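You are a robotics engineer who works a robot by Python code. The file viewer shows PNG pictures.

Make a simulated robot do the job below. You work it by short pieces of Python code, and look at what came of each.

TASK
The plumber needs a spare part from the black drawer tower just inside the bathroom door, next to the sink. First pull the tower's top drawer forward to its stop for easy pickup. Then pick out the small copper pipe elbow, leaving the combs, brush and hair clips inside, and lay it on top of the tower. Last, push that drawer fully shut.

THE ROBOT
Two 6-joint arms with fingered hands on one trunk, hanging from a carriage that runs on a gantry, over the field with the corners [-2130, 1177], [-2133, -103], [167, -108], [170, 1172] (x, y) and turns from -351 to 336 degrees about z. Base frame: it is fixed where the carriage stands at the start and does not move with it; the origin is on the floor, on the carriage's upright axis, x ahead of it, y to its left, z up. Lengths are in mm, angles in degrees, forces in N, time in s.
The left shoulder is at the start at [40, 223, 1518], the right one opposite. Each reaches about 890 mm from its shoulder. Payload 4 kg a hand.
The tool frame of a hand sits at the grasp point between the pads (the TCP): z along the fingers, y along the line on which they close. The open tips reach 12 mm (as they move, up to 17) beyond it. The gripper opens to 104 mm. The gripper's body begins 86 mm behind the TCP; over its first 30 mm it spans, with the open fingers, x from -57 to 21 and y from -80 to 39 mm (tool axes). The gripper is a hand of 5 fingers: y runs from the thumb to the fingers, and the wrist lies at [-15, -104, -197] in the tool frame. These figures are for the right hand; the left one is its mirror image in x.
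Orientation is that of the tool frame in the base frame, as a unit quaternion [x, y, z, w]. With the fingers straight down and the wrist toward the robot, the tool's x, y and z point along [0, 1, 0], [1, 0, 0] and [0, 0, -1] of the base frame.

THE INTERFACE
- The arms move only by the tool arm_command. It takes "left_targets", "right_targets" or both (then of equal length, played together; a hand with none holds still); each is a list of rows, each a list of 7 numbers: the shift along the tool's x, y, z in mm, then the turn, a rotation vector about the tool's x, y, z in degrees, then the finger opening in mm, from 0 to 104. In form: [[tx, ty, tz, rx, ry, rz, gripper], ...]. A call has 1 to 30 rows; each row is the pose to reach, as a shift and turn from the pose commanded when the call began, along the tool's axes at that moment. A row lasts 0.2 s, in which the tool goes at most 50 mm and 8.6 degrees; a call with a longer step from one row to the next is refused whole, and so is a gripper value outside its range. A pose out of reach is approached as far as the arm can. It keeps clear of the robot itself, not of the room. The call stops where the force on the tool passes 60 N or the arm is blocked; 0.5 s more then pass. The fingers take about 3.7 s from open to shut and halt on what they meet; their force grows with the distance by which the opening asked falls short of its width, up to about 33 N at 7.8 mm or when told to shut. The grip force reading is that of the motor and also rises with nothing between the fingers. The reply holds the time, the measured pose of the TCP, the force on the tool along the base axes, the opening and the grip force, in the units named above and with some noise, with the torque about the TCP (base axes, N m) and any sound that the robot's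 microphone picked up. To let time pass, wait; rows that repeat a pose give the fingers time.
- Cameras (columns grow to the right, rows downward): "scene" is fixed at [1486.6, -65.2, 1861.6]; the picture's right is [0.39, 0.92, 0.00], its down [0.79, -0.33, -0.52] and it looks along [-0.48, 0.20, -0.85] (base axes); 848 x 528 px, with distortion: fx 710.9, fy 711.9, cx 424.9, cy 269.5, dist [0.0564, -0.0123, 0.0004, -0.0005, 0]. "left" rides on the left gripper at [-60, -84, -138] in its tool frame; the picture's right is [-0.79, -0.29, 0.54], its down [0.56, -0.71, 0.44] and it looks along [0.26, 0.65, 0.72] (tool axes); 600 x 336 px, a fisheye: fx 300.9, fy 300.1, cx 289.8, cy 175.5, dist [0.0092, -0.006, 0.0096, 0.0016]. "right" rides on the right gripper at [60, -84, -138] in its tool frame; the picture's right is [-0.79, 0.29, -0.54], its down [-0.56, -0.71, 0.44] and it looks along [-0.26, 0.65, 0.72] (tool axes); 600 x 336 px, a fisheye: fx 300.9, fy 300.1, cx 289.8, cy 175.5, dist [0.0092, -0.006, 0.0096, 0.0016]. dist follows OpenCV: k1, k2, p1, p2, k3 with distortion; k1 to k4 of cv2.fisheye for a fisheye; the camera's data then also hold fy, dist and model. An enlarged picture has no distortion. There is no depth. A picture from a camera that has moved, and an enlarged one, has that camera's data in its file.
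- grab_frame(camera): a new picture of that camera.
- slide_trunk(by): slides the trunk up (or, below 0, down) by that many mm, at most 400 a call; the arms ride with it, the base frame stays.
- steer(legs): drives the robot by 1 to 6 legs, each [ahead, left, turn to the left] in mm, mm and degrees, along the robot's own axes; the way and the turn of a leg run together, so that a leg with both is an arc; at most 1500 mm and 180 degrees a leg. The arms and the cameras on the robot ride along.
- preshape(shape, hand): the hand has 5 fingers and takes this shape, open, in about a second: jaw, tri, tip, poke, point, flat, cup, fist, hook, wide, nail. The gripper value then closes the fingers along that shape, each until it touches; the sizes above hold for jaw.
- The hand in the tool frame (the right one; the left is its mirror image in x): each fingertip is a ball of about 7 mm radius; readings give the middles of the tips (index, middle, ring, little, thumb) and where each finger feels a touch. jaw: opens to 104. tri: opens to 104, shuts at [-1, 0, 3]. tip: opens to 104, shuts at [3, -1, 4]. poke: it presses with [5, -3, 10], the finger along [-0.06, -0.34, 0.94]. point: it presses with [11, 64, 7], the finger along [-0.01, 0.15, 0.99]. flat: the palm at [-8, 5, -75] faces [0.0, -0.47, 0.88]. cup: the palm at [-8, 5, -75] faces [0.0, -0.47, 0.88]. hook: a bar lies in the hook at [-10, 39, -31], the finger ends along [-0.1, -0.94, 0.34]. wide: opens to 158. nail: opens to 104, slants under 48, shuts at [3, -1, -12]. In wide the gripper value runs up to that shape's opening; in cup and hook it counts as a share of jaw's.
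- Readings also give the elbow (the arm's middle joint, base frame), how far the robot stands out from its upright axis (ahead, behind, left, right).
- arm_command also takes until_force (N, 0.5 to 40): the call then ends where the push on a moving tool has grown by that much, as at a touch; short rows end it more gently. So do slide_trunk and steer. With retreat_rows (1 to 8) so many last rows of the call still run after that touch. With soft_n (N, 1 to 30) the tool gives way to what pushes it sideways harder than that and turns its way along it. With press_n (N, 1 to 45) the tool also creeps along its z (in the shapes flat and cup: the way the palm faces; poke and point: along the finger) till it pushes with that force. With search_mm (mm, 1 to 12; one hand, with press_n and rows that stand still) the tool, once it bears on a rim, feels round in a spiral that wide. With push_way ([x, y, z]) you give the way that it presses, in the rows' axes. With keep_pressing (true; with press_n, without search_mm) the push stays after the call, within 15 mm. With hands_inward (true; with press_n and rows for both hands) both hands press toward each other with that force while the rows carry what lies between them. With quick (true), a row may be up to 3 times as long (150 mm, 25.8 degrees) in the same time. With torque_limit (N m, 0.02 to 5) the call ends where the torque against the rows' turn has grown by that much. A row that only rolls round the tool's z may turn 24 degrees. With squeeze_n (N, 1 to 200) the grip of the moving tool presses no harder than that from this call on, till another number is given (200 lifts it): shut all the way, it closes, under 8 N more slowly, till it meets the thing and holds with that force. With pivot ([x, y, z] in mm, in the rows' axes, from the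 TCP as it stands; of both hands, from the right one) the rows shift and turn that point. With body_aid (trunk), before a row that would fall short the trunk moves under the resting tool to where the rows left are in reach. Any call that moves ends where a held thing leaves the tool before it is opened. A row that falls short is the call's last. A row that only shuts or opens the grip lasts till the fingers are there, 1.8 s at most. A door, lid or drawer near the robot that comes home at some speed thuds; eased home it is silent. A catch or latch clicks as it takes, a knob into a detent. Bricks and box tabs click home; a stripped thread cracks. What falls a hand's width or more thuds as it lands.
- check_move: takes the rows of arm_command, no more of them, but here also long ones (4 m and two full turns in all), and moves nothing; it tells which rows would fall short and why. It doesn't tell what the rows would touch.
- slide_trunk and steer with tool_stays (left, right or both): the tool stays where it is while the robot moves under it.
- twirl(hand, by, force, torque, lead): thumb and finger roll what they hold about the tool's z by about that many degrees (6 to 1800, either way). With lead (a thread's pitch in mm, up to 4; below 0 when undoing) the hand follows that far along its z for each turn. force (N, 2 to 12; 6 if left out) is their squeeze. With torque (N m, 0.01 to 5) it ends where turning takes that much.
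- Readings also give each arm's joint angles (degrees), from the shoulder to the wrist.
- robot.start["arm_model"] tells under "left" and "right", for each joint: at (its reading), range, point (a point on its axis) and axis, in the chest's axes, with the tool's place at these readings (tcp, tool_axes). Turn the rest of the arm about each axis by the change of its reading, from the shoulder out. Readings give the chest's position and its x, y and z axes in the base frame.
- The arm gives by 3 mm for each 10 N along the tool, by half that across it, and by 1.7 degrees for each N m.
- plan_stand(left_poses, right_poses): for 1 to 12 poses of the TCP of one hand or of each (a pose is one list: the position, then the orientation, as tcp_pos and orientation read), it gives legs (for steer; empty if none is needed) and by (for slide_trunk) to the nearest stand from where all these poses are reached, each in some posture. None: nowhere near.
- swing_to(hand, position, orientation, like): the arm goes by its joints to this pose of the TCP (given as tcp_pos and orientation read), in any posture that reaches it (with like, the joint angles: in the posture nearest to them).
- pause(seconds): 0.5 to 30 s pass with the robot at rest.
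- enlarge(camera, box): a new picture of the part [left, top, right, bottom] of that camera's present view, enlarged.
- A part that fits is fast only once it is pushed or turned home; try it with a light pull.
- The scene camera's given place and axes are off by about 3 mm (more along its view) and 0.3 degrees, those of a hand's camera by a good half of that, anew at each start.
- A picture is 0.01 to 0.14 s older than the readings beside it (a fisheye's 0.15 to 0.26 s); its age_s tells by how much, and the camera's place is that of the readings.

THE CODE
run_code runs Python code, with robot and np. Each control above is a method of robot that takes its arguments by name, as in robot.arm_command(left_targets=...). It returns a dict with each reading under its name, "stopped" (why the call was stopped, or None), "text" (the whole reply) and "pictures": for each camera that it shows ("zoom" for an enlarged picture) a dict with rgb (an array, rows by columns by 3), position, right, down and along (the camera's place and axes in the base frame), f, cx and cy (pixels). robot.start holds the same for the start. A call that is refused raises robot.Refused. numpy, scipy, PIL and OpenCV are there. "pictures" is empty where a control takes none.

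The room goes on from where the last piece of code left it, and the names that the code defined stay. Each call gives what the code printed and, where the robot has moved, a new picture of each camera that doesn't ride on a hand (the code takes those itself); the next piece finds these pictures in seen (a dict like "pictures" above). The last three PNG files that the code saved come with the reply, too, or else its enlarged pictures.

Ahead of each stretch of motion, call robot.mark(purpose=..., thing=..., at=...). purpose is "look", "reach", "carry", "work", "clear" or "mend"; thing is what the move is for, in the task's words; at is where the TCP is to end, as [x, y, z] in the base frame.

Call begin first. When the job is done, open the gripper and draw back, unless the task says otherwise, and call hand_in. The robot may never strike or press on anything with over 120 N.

Request:
begin()

```text
The code runs in /workdir/runs/start0.
t: 0.0
left_tcp_pos: [434.2, 359.1, 946.4]
left_orientation: [0.708, 0.706, 0.0, 0.0]
left_force: [-0.4, 0.1, -0.5]
left_moment: [0.0, -0.02, 0.01]
left_width: 103.7
left_finger_force: 0.0
left_shape: jaw
left_fingertips: [[-10.8, 58.1, 2.8], [9.4, 58.6, 4.2], [31.0, 58.6, 0.2], [56.0, 55.2, -17.8], [-0.1, -59.2, 2.1]]
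left_joint angles: [-8.7, 15.2, 0.0, 96.4, 13.8, -50.5, 2.2]
left_elbow: [16.9, 314.0, 1185.4]
right_tcp_pos: [615.4, -97.3, 872.7]
right_orientation: [0.707, 0.707, 0.0, 0.0]
right_force: [1.6, -0.3, -1.7]
right_moment: [0.01, 0.0, 0.0]
right_width: 103.8
right_finger_force: 0.1
right_shape: jaw
right_fingertips: [[10.5, 57.5, 2.7], [-10.3, 58.8, 4.0], [-30.6, 58.6, 0.1], [-55.3, 54.8, -18.4], [0.0, -59.8, 1.8]]
right_joint angles: [43.9, -4.4, 0.0, 8.3, 163.7, 15.8, -163.8]
right_elbow: [304.0, -196.3, 1292.1]
trunk travel left (down, up): [-771.0, 29.0]
robot x, y, heading: [1.7, 0.7, -0.1]
stands out: [691.0, 94.0, 422.0, 283.0]
chest position: [-0.0, -0.5, 1518.0]
chest axes: [[1.0, 0.0, 0.0], [0.0, 1.0, 0.0], [0.0, 0.0, 1.0]]
at 0 s; pictures: scene
```

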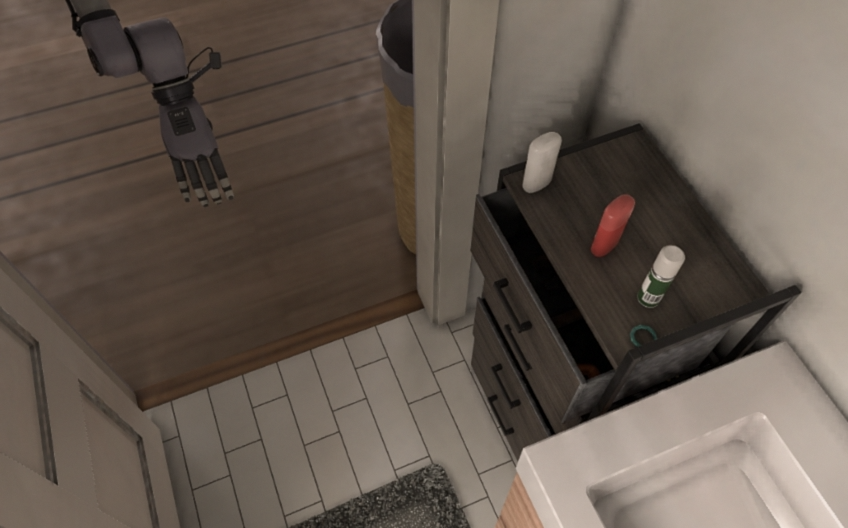

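```python
import numpy as np, cv2, json
from PIL import Image
print({k:(v if k not in('pictures','text') else '...') for k,v in robot.start.items()})
def save(p,name,scale=1):
    im=Image.fromarray(p['rgb'].astype(np.uint8))
    if scale!=1: im=im.resize((int(im.width*scale),int(im.height*scale)),Image.LANCZOS)
    im.save(name)
S0=robot.start['pictures']['scene']
print({k:v for k,v in S0.items() if k!='rgb'})
L0=robot.grab_frame(camera='left')['pictures']['left']
R0=robot.grab_frame(camera='right')['pictures']['right']
print({k:v for k,v in L0.items() if k!='rgb'})
print({k:v for k,v in R0.items() if k!='rgb'})
save(S0,'s0.png',2);save(L0,'l0.png',2);save(R0,'r0.png',2)
```

```text
{'stopped': None, 'text': '...', 't': 0.0, 'left_tcp_pos': [434.2, 359.1, 946.4], 'left_orientation': [0.708, 0.706, 0.0, 0.0], 'left_force': [-0.4, 0.1, -0.5], 'left_moment': [0.0, -0.02, 0.01], 'left_width': 103.7, 'left_finger_force': 0.0, 'left_shape': 'jaw', 'left_fingertips': [[-10.8, 58.1, 2.8], [9.4, 58.6, 4.2], [31.0, 58.6, 0.2], [56.0, 55.2, -17.8], [-0.1, -59.2, 2.1]], 'left_joint angles': [-8.7, 15.2, 0.0, 96.4, 13.8, -50.5, 2.2], 'left_elbow': [16.9, 314.0, 1185.4], 'right_tcp_pos': [615.4, -97.3, 872.7], 'right_orientation': [0.707, 0.707, 0.0, 0.0], 'right_force': [1.6, -0.3, -1.7], 'right_moment': [0.01, 0.0, 0.0], 'right_width': 103.8, 'right_finger_force': 0.1, 'right_shape': 'jaw', 'right_fingertips': [[10.5, 57.5, 2.7], [-10.3, 58.8, 4.0], [-30.6, 58.6, 0.1], [-55.3, 54.8, -18.4], [0.0, -59.8, 1.8]], 'right_joint angles': [43.9, -4.4, 0.0, 8.3, 163.7, 15.8, -163.8], 'right_elbow': [304.0, -196.3, 1292.1], 'trunk travel left (down, up)': [-771.0, 29.0], 'robot x, y, heading': [1.7, 0.7, -0.1], 'stands out': [691.0, 94.0, 422.0, 283.0], 'chest position': [-0.0, -0.5, 1518.0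], 'chest axes': [[1.0, 0.0, 0.0], [0.0, 1.0, 0.0], [0.0, 0.0, 1.0]], 'pictures': '...', 'arm_model': {'left': {'at': [-8.71, 15.22, 0.0, 96.38, 13.75, -50.47, 2.17], 'range': [[-66.0, 170.0], [-23.0, 147.0], [0.0, 0.0], [2.0, 144.0], [-164.0, 164.0], [-115.0, 115.0], [-172.0, 172.0]], 'point': [[40.0, 152.3, 0.0], [40.0, 223.0, 0.0], [24.9, 250.1, -98.5], [19.7, 313.3, -332.8], [117.3, 318.4, -366.4], [328.9, 374.8, -374.3], [362.0, 374.8, -418.2]], 'axis': [[0.0, -1.0, 0.0], [0.9885, 0.0, -0.1514], [0.0, 0.0, 0.0], [-0.0397, -0.9649, -0.2595], [-0.9986, 0.0292, 0.0445], [-0.0302, -0.9993, -0.0227], [-0.6018, 0.0, 0.7986]], 'slides': [False, False, False, False, False, False, False], 'tcp': [433.4, 359.7, -571.6], 'tool_axes': [[-0.0001, 1.0, -0.0001], [1.0, 0.0001, 0.0], [0.0, -0.0001, -1.0]]}, 'right': {'at': [43.92, -4.4, 0.0, 8.25, 163.71, 15.79, -163.77], 'range': [[-66.0, 170.0], [-23.0, 147.0], [0.0, 0.0], [2.0, 144.0], [-164.0, 164.0], [-115.0, 115.0], [-172.0, 172.0]], 'point': [[40.0, -152.4, 0.0], [40.0, -223.0, 0.0], [111.4, -215.1, -74.1], [299.8, -196.6, -226.1], [359.1, -188.7, -310.4], [510.6, -112.7, -449.3], [543.7, -112.7, -493.3]], 'axis': [[0.0, -1.0, 0.0], [-0.7203, 0.0, -0.6937], [0.0, 0.0, 0.0], [0.0532, -0.997, -0.0553], [0.7878, 0.076, -0.6112], [-0.2232, 0.9601, -0.1684], [0.6019, -0.0001, -0.7986]], 'slides': [False, False, False, False, False, False, False], 'tcp': [615.1, -97.7, -646.6], 'tool_axes': [[0.0, 1.0, -0.0001], [1.0, 0.0, 0.0001], [0.0001, -0.0001, -1.0]]}}}
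{'position': array([1486.6,  -65.2, 1861.6]), 'right': array([0.3891, 0.9212, 0.    ]), 'down': array([ 0.7872, -0.3325, -0.5194]), 'along': array([-0.4784,  0.2021, -0.8546]), 'f': 710.9, 'cx': 424.9, 'cy': 269.5, 'fy': 711.9, 'dist': array([ 0.0564, -0.0123,  0.0004, -0.0005,  0.    ]), 'model': 'radial', 'age_s': 0.028}
{'position': array([ 350.4,  298.8, 1084.7]), 'right': array([-0.289 , -0.7879, -0.5437]), 'down': array([-0.7057,  0.5591, -0.4352]), 'along': array([ 0.6469,  0.2578, -0.7176]), 'f': 300.9, 'cx': 289.8, 'cy': 175.5, 'fy': 300.1, 'dist': array([ 0.0092, -0.006 ,  0.0096,  0.0016]), 'model': 'fisheye', 'age_s': 0.218}
{'position': array([ 532.3,  -39. , 1008.1]), 'right': array([ 0.2888, -0.7885,  0.543 ]), 'down': array([-0.7062, -0.5584, -0.4352]), 'along': array([ 0.6464, -0.2578, -0.7181]), 'f': 300.9, 'cx': 289.8, 'cy': 175.5, 'fy': 300.1, 'dist': array([ 0.0092, -0.006 ,  0.0096,  0.0016]), 'model': 'fisheye', 'age_s': 0.172}
at 0 s; pictures: s0.png, l0.png, r0.png
```

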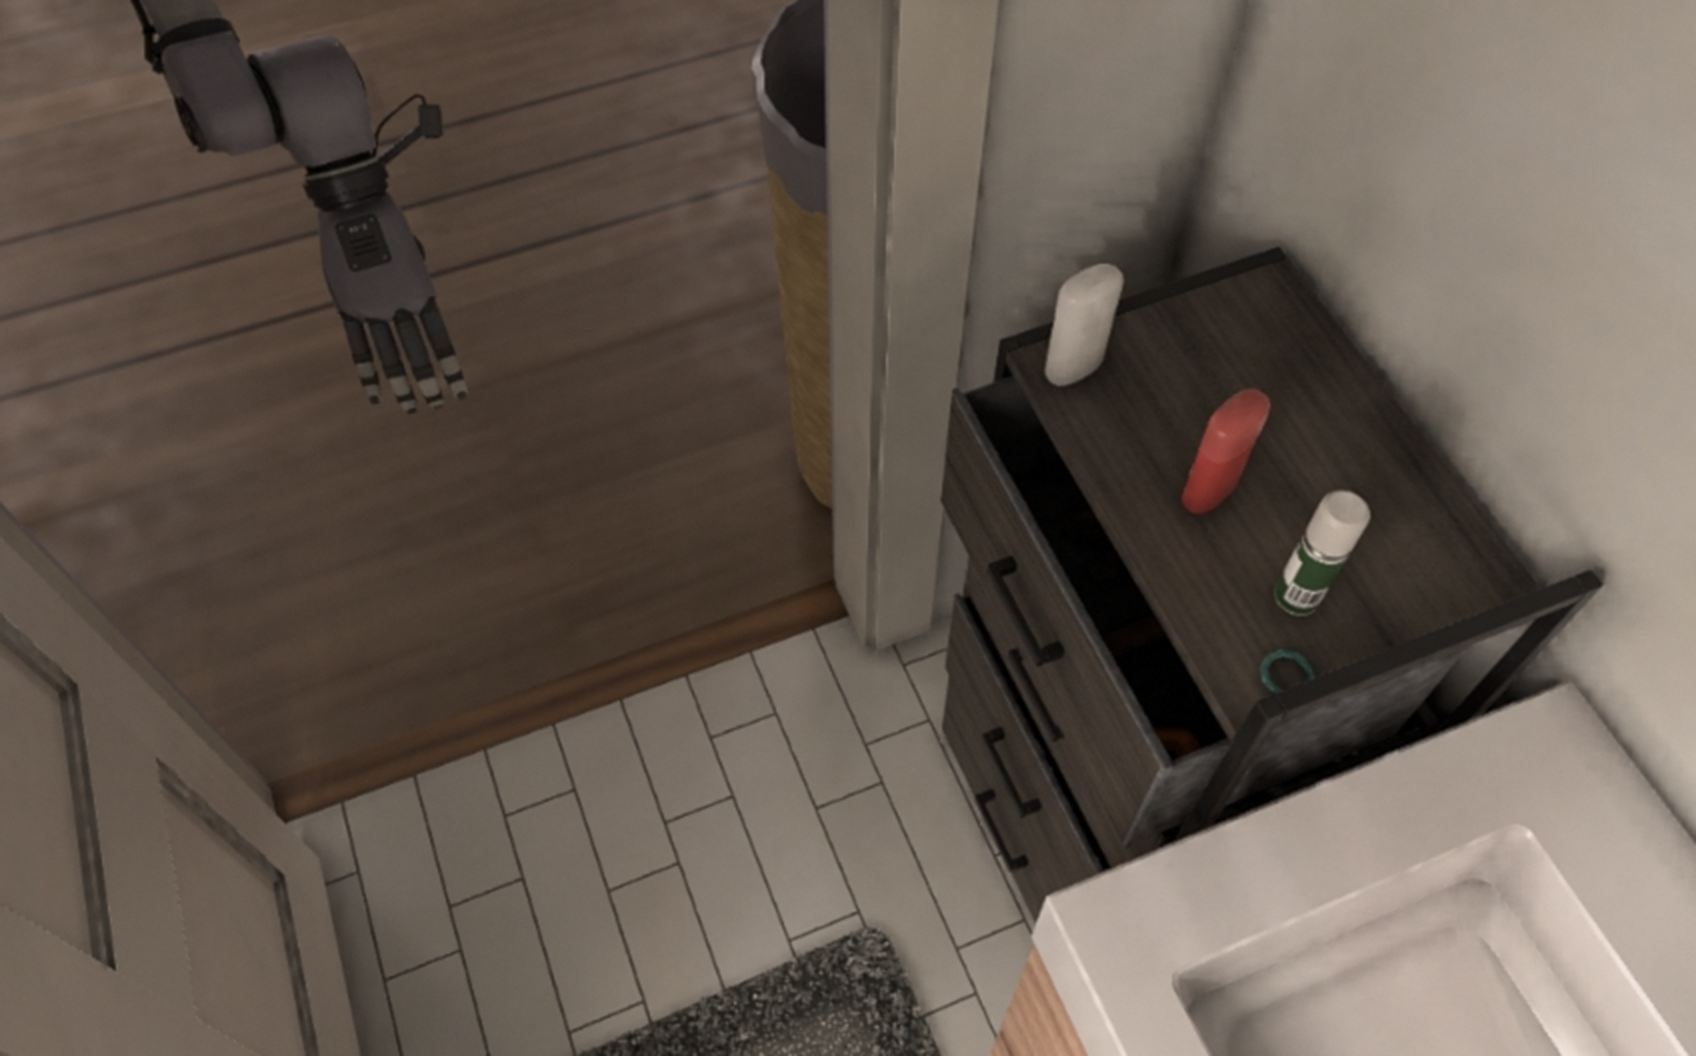

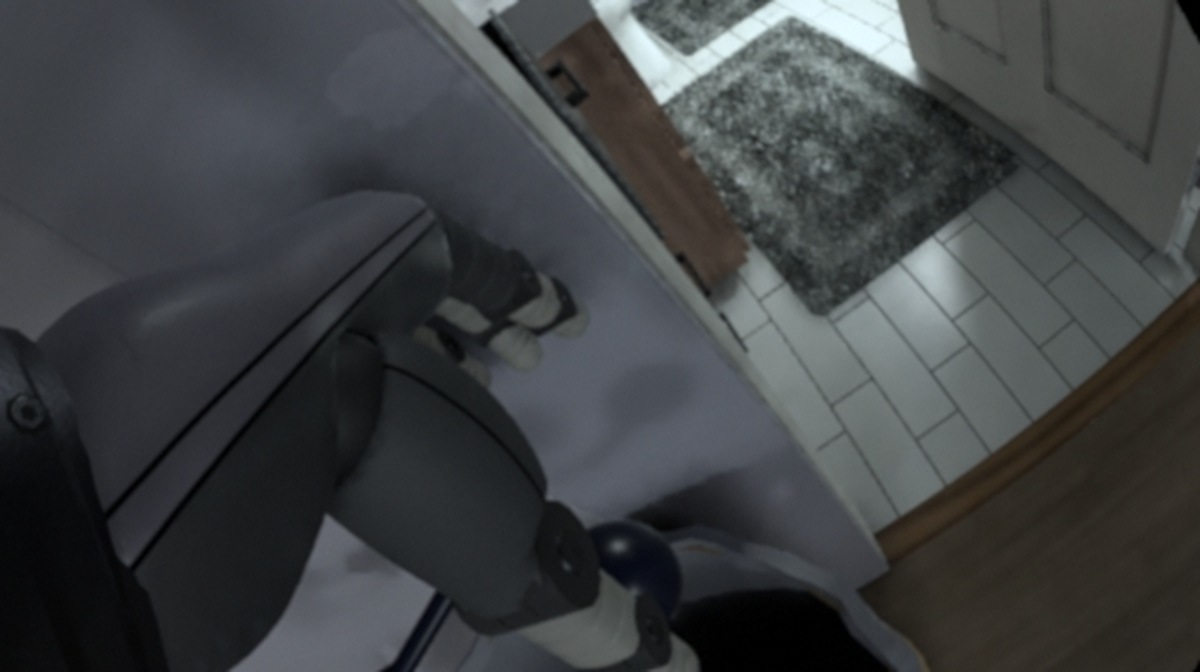

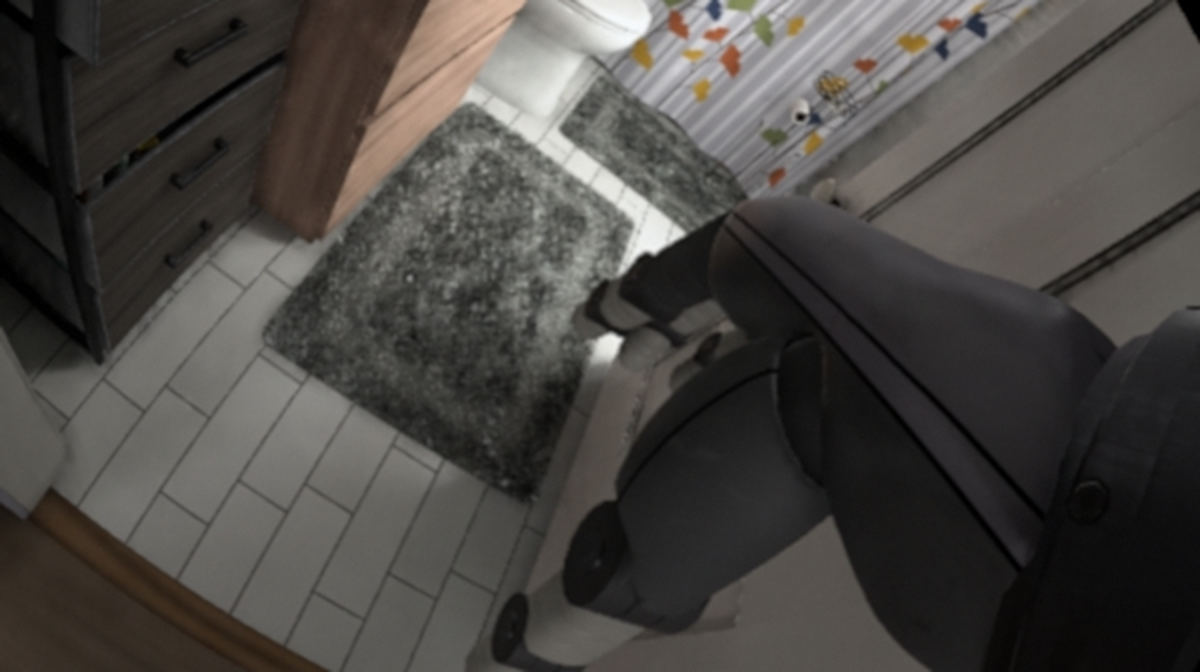

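```python
from scipy.spatial.transform import Rotation as Rot
def camR(p): return np.array([p['right'],p['down'],p['along']]).T
def ray(p,u,v):
    K=np.array([[p['f'],0,p['cx']],[0,p.get('fy',p['f']),p['cy']],[0,0,1.]])
    pt=np.array([[[u,v]]],float)
    m=p.get('model')
    if m=='fisheye': n=cv2.fisheye.undistortPoints(pt,K,np.array(p['dist'],float))[0,0]
    elif m=='radial': n=cv2.undistortPoints(pt,K,np.array(p['dist'],float))[0,0]
    else: n=np.array([(u-K[0,2])/K[0,0],(v-K[1,2])/K[1,1]])
    d=camR(p)@np.array([n[0],n[1],1.]); return np.array(p['position'],float),d/np.linalg.norm(d)
def proj(p,X):
    X=np.atleast_2d(np.array(X,float)); c=(X-np.array(p['position']))@camR(p)
    K=np.array([[p['f'],0,p['cx']],[0,p.get('fy',p['f']),p['cy']],[0,0,1.]])
    m=p.get('model')
    if m=='fisheye':
        r=np.hypot(c[:,0],c[:,1]); th=np.arctan2(r,c[:,2]); k=p['dist']
        td=th*(1+k[0]*th**2+k[1]*th**4+k[2]*th**6+k[3]*th**8)
        n=c[:,:2]*(td/np.maximum(r,1e-9))[:,None]
        return n*[K[0,0],K[1,1]]+[K[0,2],K[1,2]]
    if m=='radial':
        return cv2.projectPoints(c,np.zeros(3),np.zeros(3),K,np.array(p['dist'],float))[0][:,0]
    return c[:,:2]/c[:,2:]*[K[0,0],K[1,1]]+[K[0,2],K[1,2]]
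def hit(p,u,v,ax,val):
    o,d=ray(p,u,v); return o+d*(val-o[ax])/d[ax]
def tri(*rs):
    A=np.zeros((3,3));b=np.zeros(3)
    for o,d in rs:
        M=np.eye(3)-np.outer(d,d);A+=M;b+=M@o
    X=np.linalg.solve(A,b)
    return X,[float(np.linalg.norm(np.cross(X-o,d))) for o,d in rs]
np.set_printoptions(precision=1,suppress=True)
def gam(p,g=0.55):
    q=dict(p); q['rgb']=(255*(p['rgb']/255.)**g).astype(np.uint8); return q
Z1=robot.enlarge(camera='scene',box=[440,150,680,450])['pictures']['zoom']
Z2=robot.enlarge(camera='scene',box=[530,290,650,400])['pictures']['zoom']
Z3=robot.enlarge(camera='right',box=[0,0,200,200])['pictures']['zoom']
for z in (Z1,Z2,Z3): print(z['rgb'].shape,{k:v for k,v in z.items() if k!='rgb'})
save(gam(Z1),'z1.png');save(gam(Z2,0.45),'z2.png');save(gam(Z3),'z3.png')
for n,(u,v) in dict(jamb1=(418,292),jamb2=(435,325),jamb3=(466,316),thrL=(144,410),thrL2=(138,392),doorb=(176,528)).items():
    print(n,hit(S0,u,v,2,0))
```

```text
(527, 848, 3) {'position': array([1486.6,  -65.2, 1861.6]), 'right': array([0.4, 0.9, 0. ]), 'down': array([ 0.8, -0.3, -0.5]), 'along': array([-0.5,  0.2, -0.9]), 'f': 1253.4, 'cx': 187.2, 'cy': 210.1, 'age_s': 0.028}
(527, 848, 3) {'position': array([1486.6,  -65.2, 1861.6]), 'right': array([0.4, 0.9, 0. ]), 'down': array([ 0.8, -0.3, -0.5]), 'along': array([-0.5,  0.2, -0.9]), 'f': 3419.2, 'cx': -366.7, 'cy': -98.0, 'age_s': 0.028}
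(600, 600, 3) {'position': array([ 532.3,  -39. , 1008.1]), 'right': array([ 0.3, -0.8,  0.5]), 'down': array([-0.7, -0.6, -0.4]), 'along': array([ 0.6, -0.3, -0.7]), 'f': 435.6, 'cx': 733.9, 'cy': 496.8, 'age_s': 0.172}
jamb1 [509.2 325.2   0. ]
jamb2 [630.7 328.5   0. ]
jamb3 [639.1 424.3   0. ]
thrL [ 558.1 -499.1    0. ]
thrL2 [ 500.  -503.9    0. ]
doorb [ 894.7 -485.6    0. ]
at 0 s; pictures: z1.png, z2.png, z3.png
```

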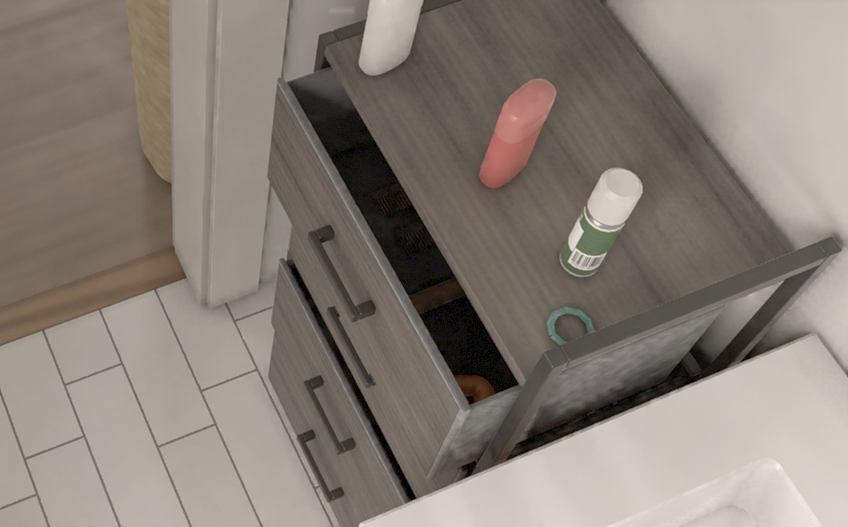

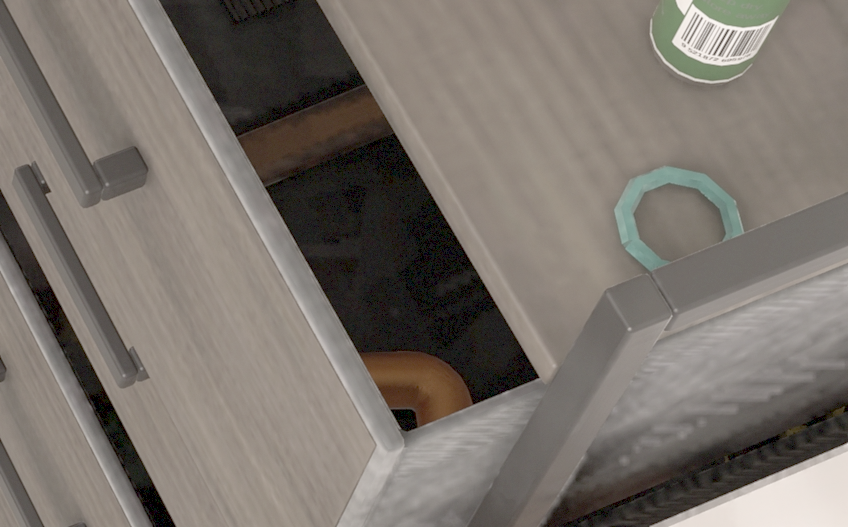

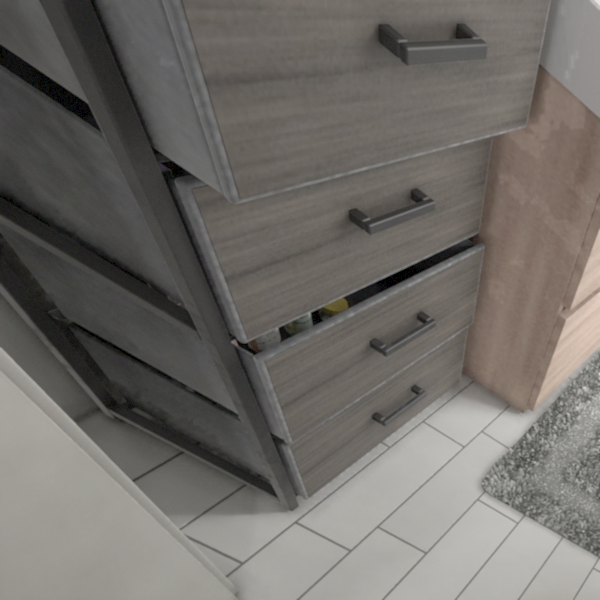

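```python
np.set_printoptions(precision=3,suppress=True)
Z4=robot.enlarge(camera='right',box=[0,0,260,260])['pictures']['zoom']
Z5=robot.enlarge(camera='scene',box=[465,260,565,380])['pictures']['zoom']
for z in (Z4,Z5): print(z['rgb'].shape,{k:v for k,v in z.items() if k!='rgb'})
save(gam(Z4),'z1.png',2);save(gam(Z5),'z2.png',2);save(gam(Z3),'z3.png',2)
```

```text
(600, 600, 3) {'position': array([ 532.3,  -39. , 1008.1]), 'right': array([ 0.289, -0.788,  0.543]), 'down': array([-0.706, -0.558, -0.435]), 'along': array([ 0.646, -0.258, -0.718]), 'f': 378.5, 'cx': 637.7, 'cy': 412.7, 'age_s': 0.172}
(527, 848, 3) {'position': array([1486.6,  -65.2, 1861.6]), 'right': array([0.389, 0.921, 0.   ]), 'down': array([ 0.787, -0.333, -0.519]), 'along': array([-0.478,  0.202, -0.855]), 'f': 3128.6, 'cx': 28.2, 'cy': 41.8, 'age_s': 0.028}
at 0 s; pictures: z1.png, z2.png, z3.png
```

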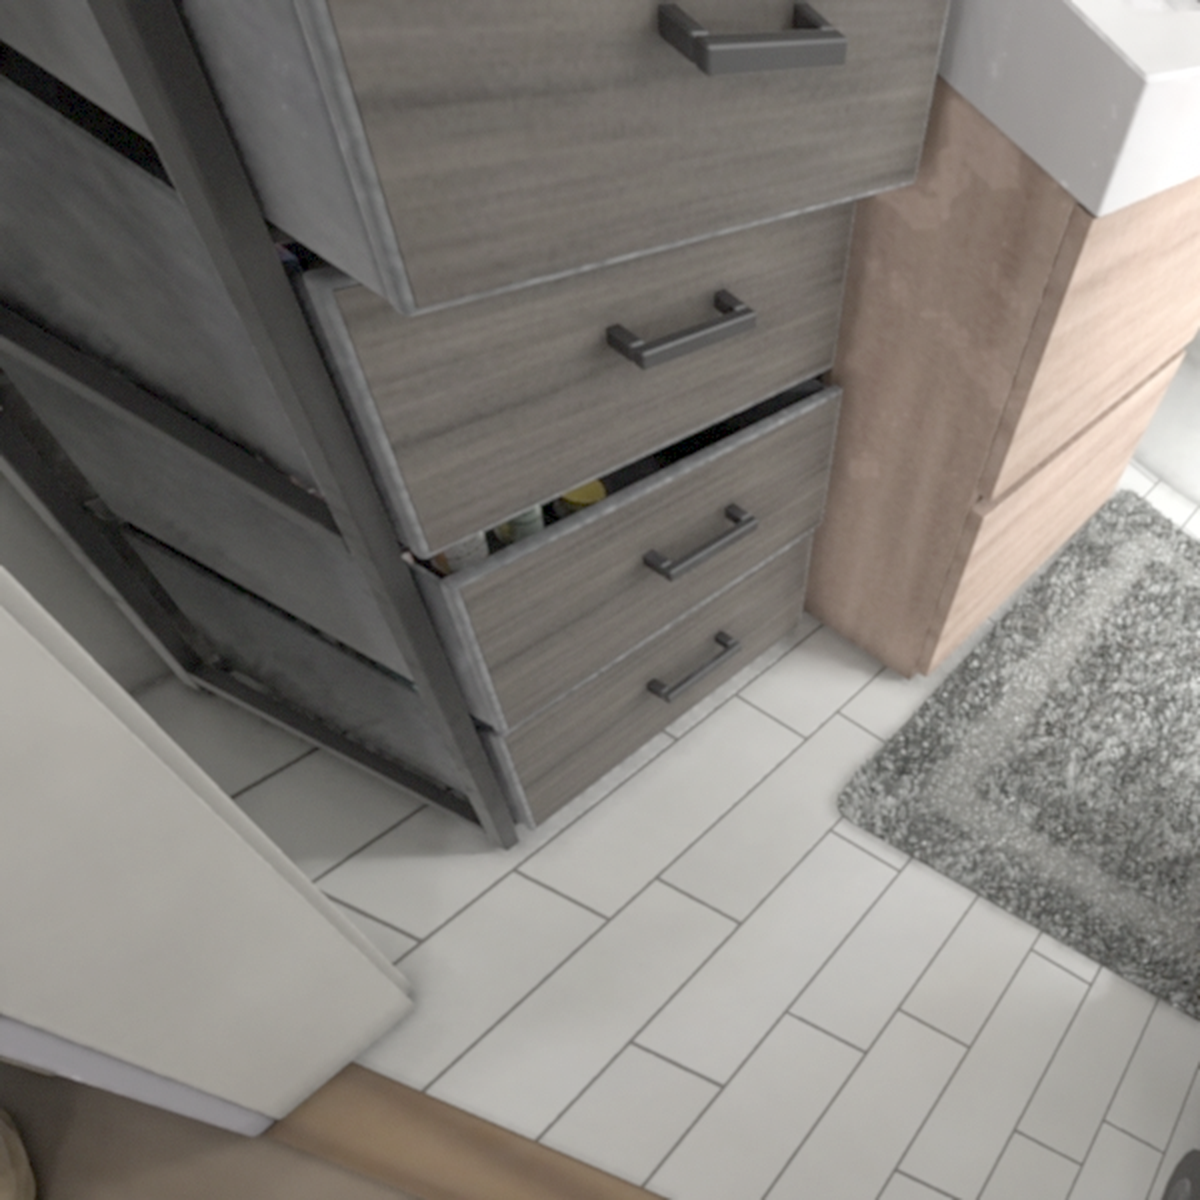

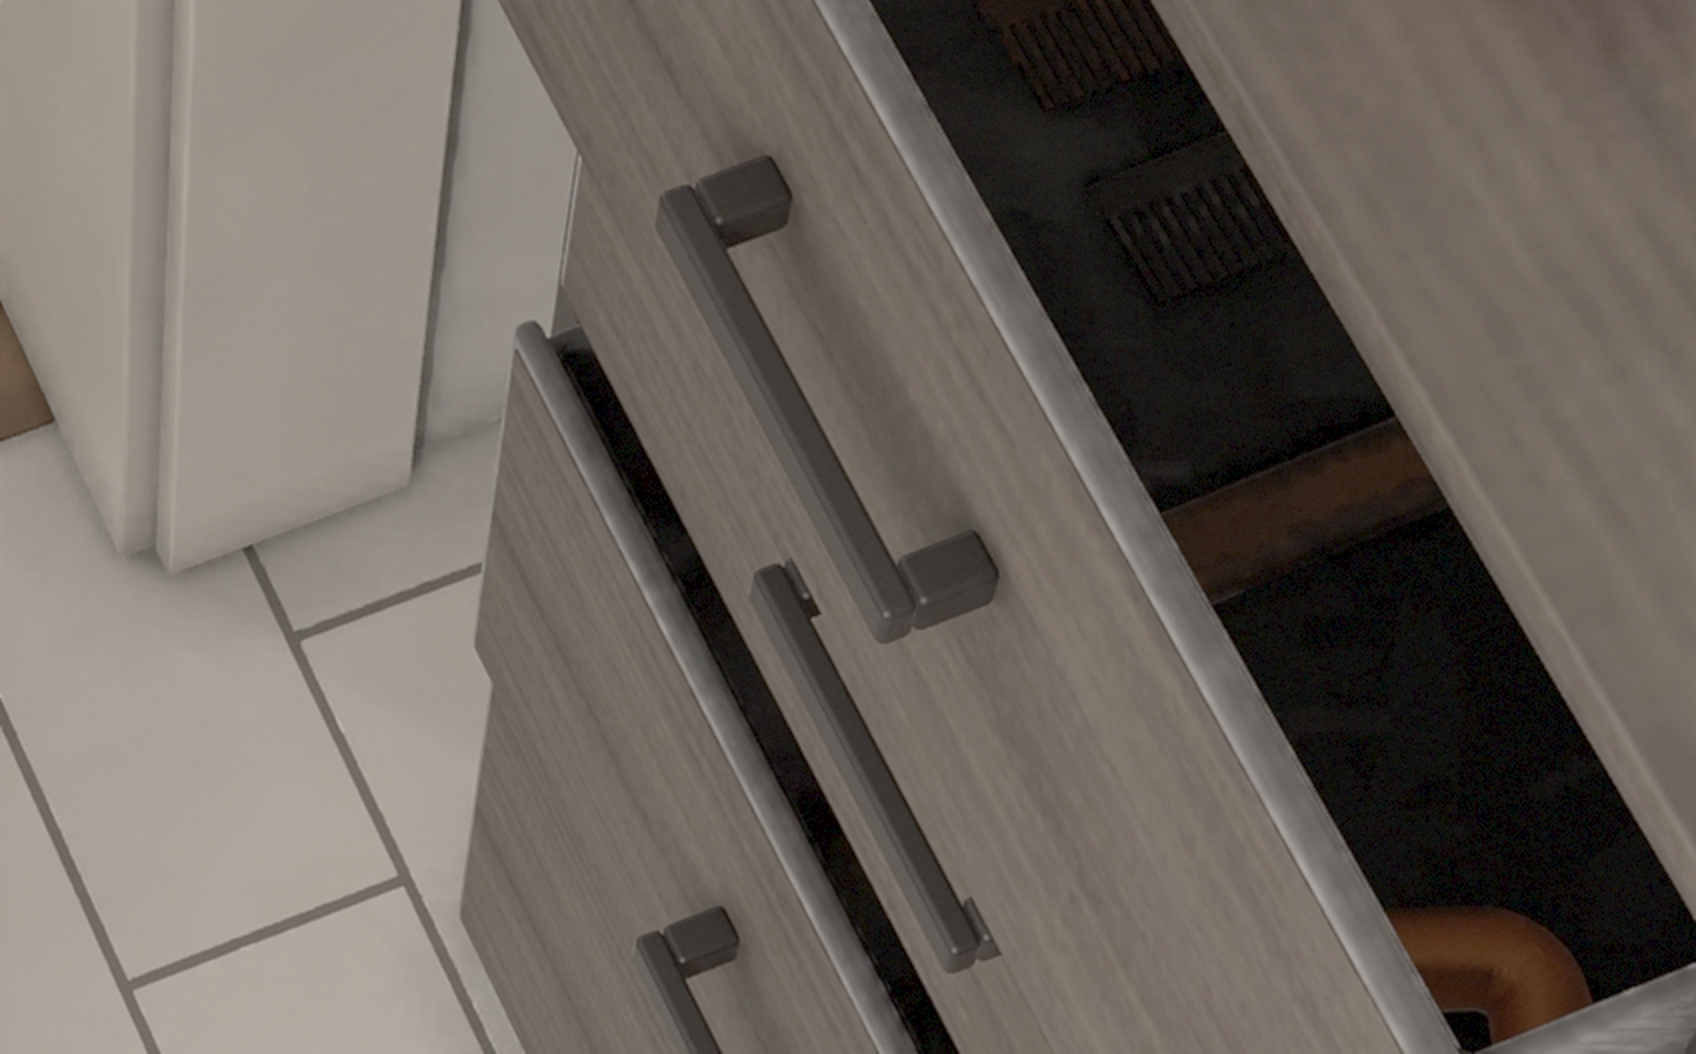

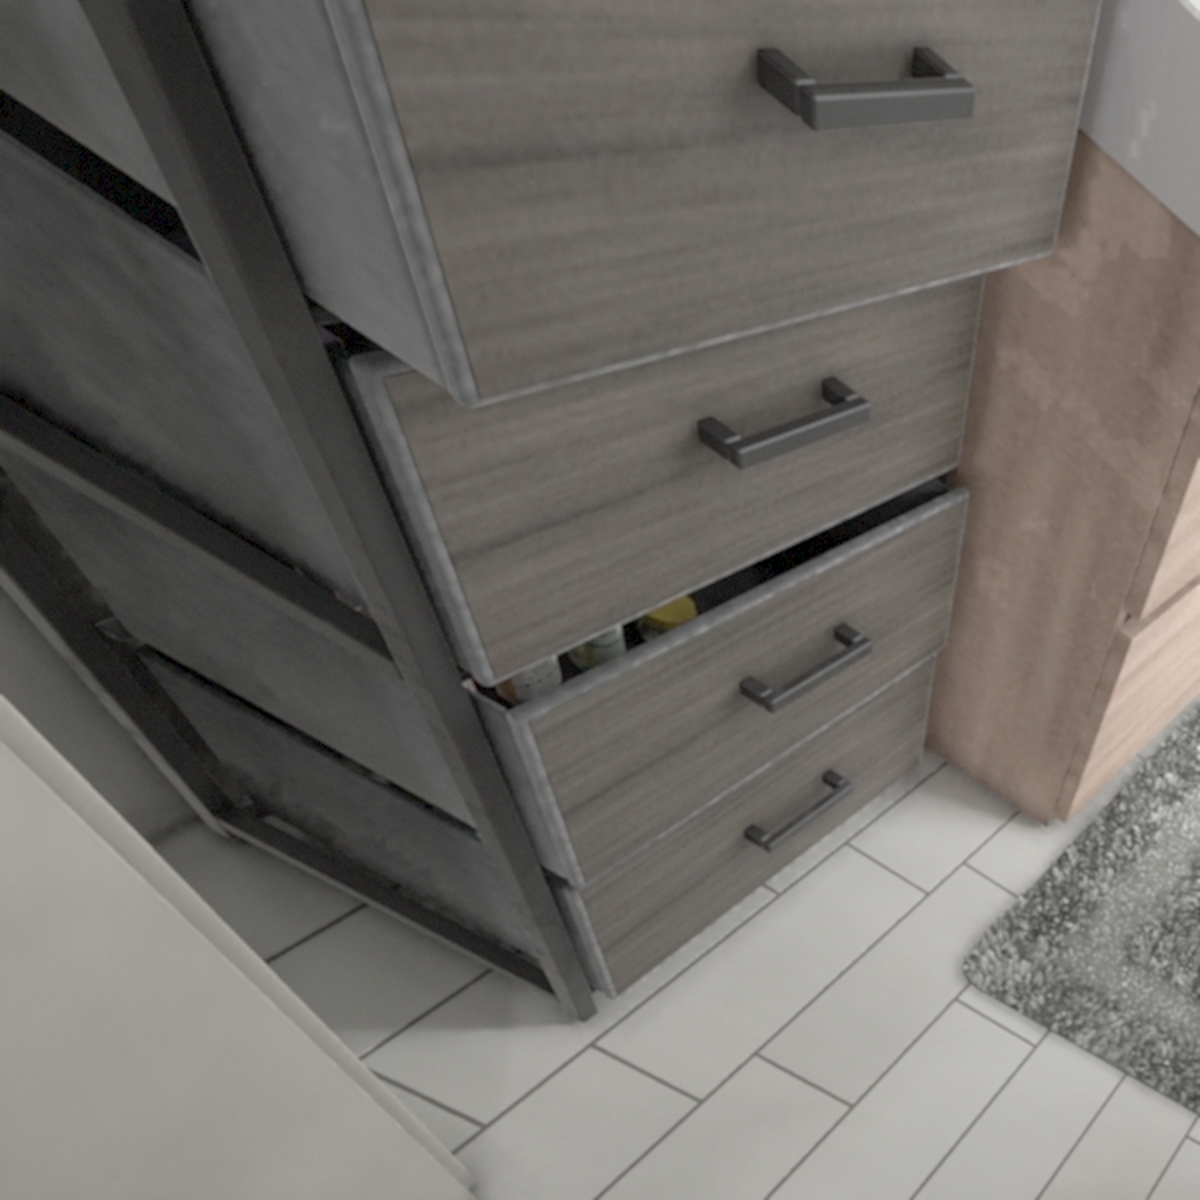

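```python
np.set_printoptions(precision=1,suppress=True)
def r2(p,U,V,s=2): return ray(p,(U+.5)/s-.5,(V+.5)/s-.5)
pairs={'bar near topfront':((664,193),(817,96)),'bar far topfront':((884,617),(973,88)),'bar far botfront':((882,643),(971,116)),
'bar near botfront':((657,226),(816,129)),
'near post face':((771,156),(758,49)),'far post face':((997,568),(929,47)),
'h2 near':((756,571),(742,448)),'h2 far':((950,953),(869,403)),'h3 near':((638,938),(773,697)),
'd3 top near':((518,327),(523,718)),'d3 bot near':((476,645),(583,888)),'d4 bot near':((461,915),(612,995))}
for k,(a,b) in pairs.items(): print(k,*tri(r2(Z5,*a),r2(Z3,*b)))
print('d1 bot near',*tri(ray(Z1,268,176),r2(Z3,474,403)))
print('d1 bot far',*tri(ray(Z1,429,478),r2(Z3,1053,252)))
print('sink top corner',*tri(r2(S0,1048,897),r2(Z4,1145,76)))
print('sink bot corner',*tri(r2(S0,1033,937),r2(Z4,1097,216)))
print('jamb',*tri(r2(Z5,122,555),r2(Z4,413,1005)))
print('tile',*tri(r2(Z5,296,638),r2(Z4,420,942)))
print('tile',*tri(r2(Z5,404,880),r2(Z4,517,870)),*tri(r2(Z5,131,988),r2(Z4,608,918)))
```

```text
bar near topfront [948.3 292.2 766.7] [4.938674762715128, 4.938674762715026]
bar far topfront [1049.2  292.1  765. ] [3.3016926526902712, 3.3016926526900967]
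bar far botfront [1049.7  292.5  753.5] [3.8326383055419773, 3.832638305541947]
bar near botfront [948.3 292.1 754.4] [4.4283902487862035, 4.42839024878606]
near post face [948.4 316.6 765.8] [4.745021666001673, 4.745021666001647]
far post face [1049.3  316.   766.1] [4.302107029545964, 4.3021070295458]
h2 near [948.6 334.  567.7] [4.479526840080653, 4.479526840080564]
h2 far [1049.   334.1  564.5] [2.976307048156385, 2.9763070481562988]
h3 near [948.9 321.4 371.6] [3.495943876575653, 3.4959438765755726]
d3 top near [805.3 348.7 433.1] [6.0515766486101334, 6.051576648610109]
d3 bot near [805.5 348.4 248.5] [5.334740258245784, 5.334740258245952]
d4 bot near [806.5 356.5  57.5] [3.1169035339606954, 3.116903533960628]
d1 bot near [805.8 319.4 649.6] [5.841734750045954, 5.84173475004599]
d1 bot far [1192.8  318.5  648.3] [4.176828054982369, 4.176828054982118]
sink top corner [1241.5  198.9  800.1] [1.7152637960256423, 1.7152637960259802]
sink bot corner [1243.   197.3  701.2] [1.8345046782466587, 1.8345046782466021]
jamb [634.1 314.3  22.4] [4.760823366457113, 4.760823366456948]
tile [681.3 355.6  15.5] [5.416497234084266, 5.416497234084421]
tile [774.2 351.6  17.7] [5.680021580787613, 5.68002158078769] [773.8 257.9  18.5] [3.9724857147983306, 3.9724857147984243]
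at 0 s; pictures: none, as the robot has not moved
```

```python
Z6=robot.enlarge(camera='scene',box=[150,135,260,225])['pictures']['zoom']
Z7=robot.enlarge(camera='scene',box=[140,280,530,528])['pictures']['zoom']
Z8=robot.enlarge(camera='right',box=[10,100,290,336])['pictures']['zoom']
st=robot.start
Rr=Rot.from_quat(st['right_orientation']).as_matrix()
tips=np.array(st['right_fingertips'])@Rr.T+st['right_tcp_pos']
im=gam(Z6)['rgb'].copy()
for t in tips:
    q=proj(Z6,t)[0]; rr=7*Z6['f']/((t-Z6['position'])@Z6['along'])
    cv2.circle(im,(int(round(q[0])),int(round(q[1]))),int(rr),(0,255,0),1); print(t,q,rr)
save({'rgb':im},'z1.png',2);save(Z7,'z2.png',2);save(gam(Z8),'z3.png',2)
```

```text
[672.9 -86.8 870. ] [566.3 384.8] 23.765791710610518
[ 674.2 -107.6  868.7] [499.3 412.9] 23.837645669866472
[ 674.  -127.9  872.6] [427.7 426.3] 23.98091038536045
[ 670.2 -152.6  891.1] [323.2 405.3] 24.35956630551632
[555.6 -97.3 870.9] [433.6 110.7] 22.78182980566039
at 0 s; pictures: z1.png, z2.png, z3.png
```

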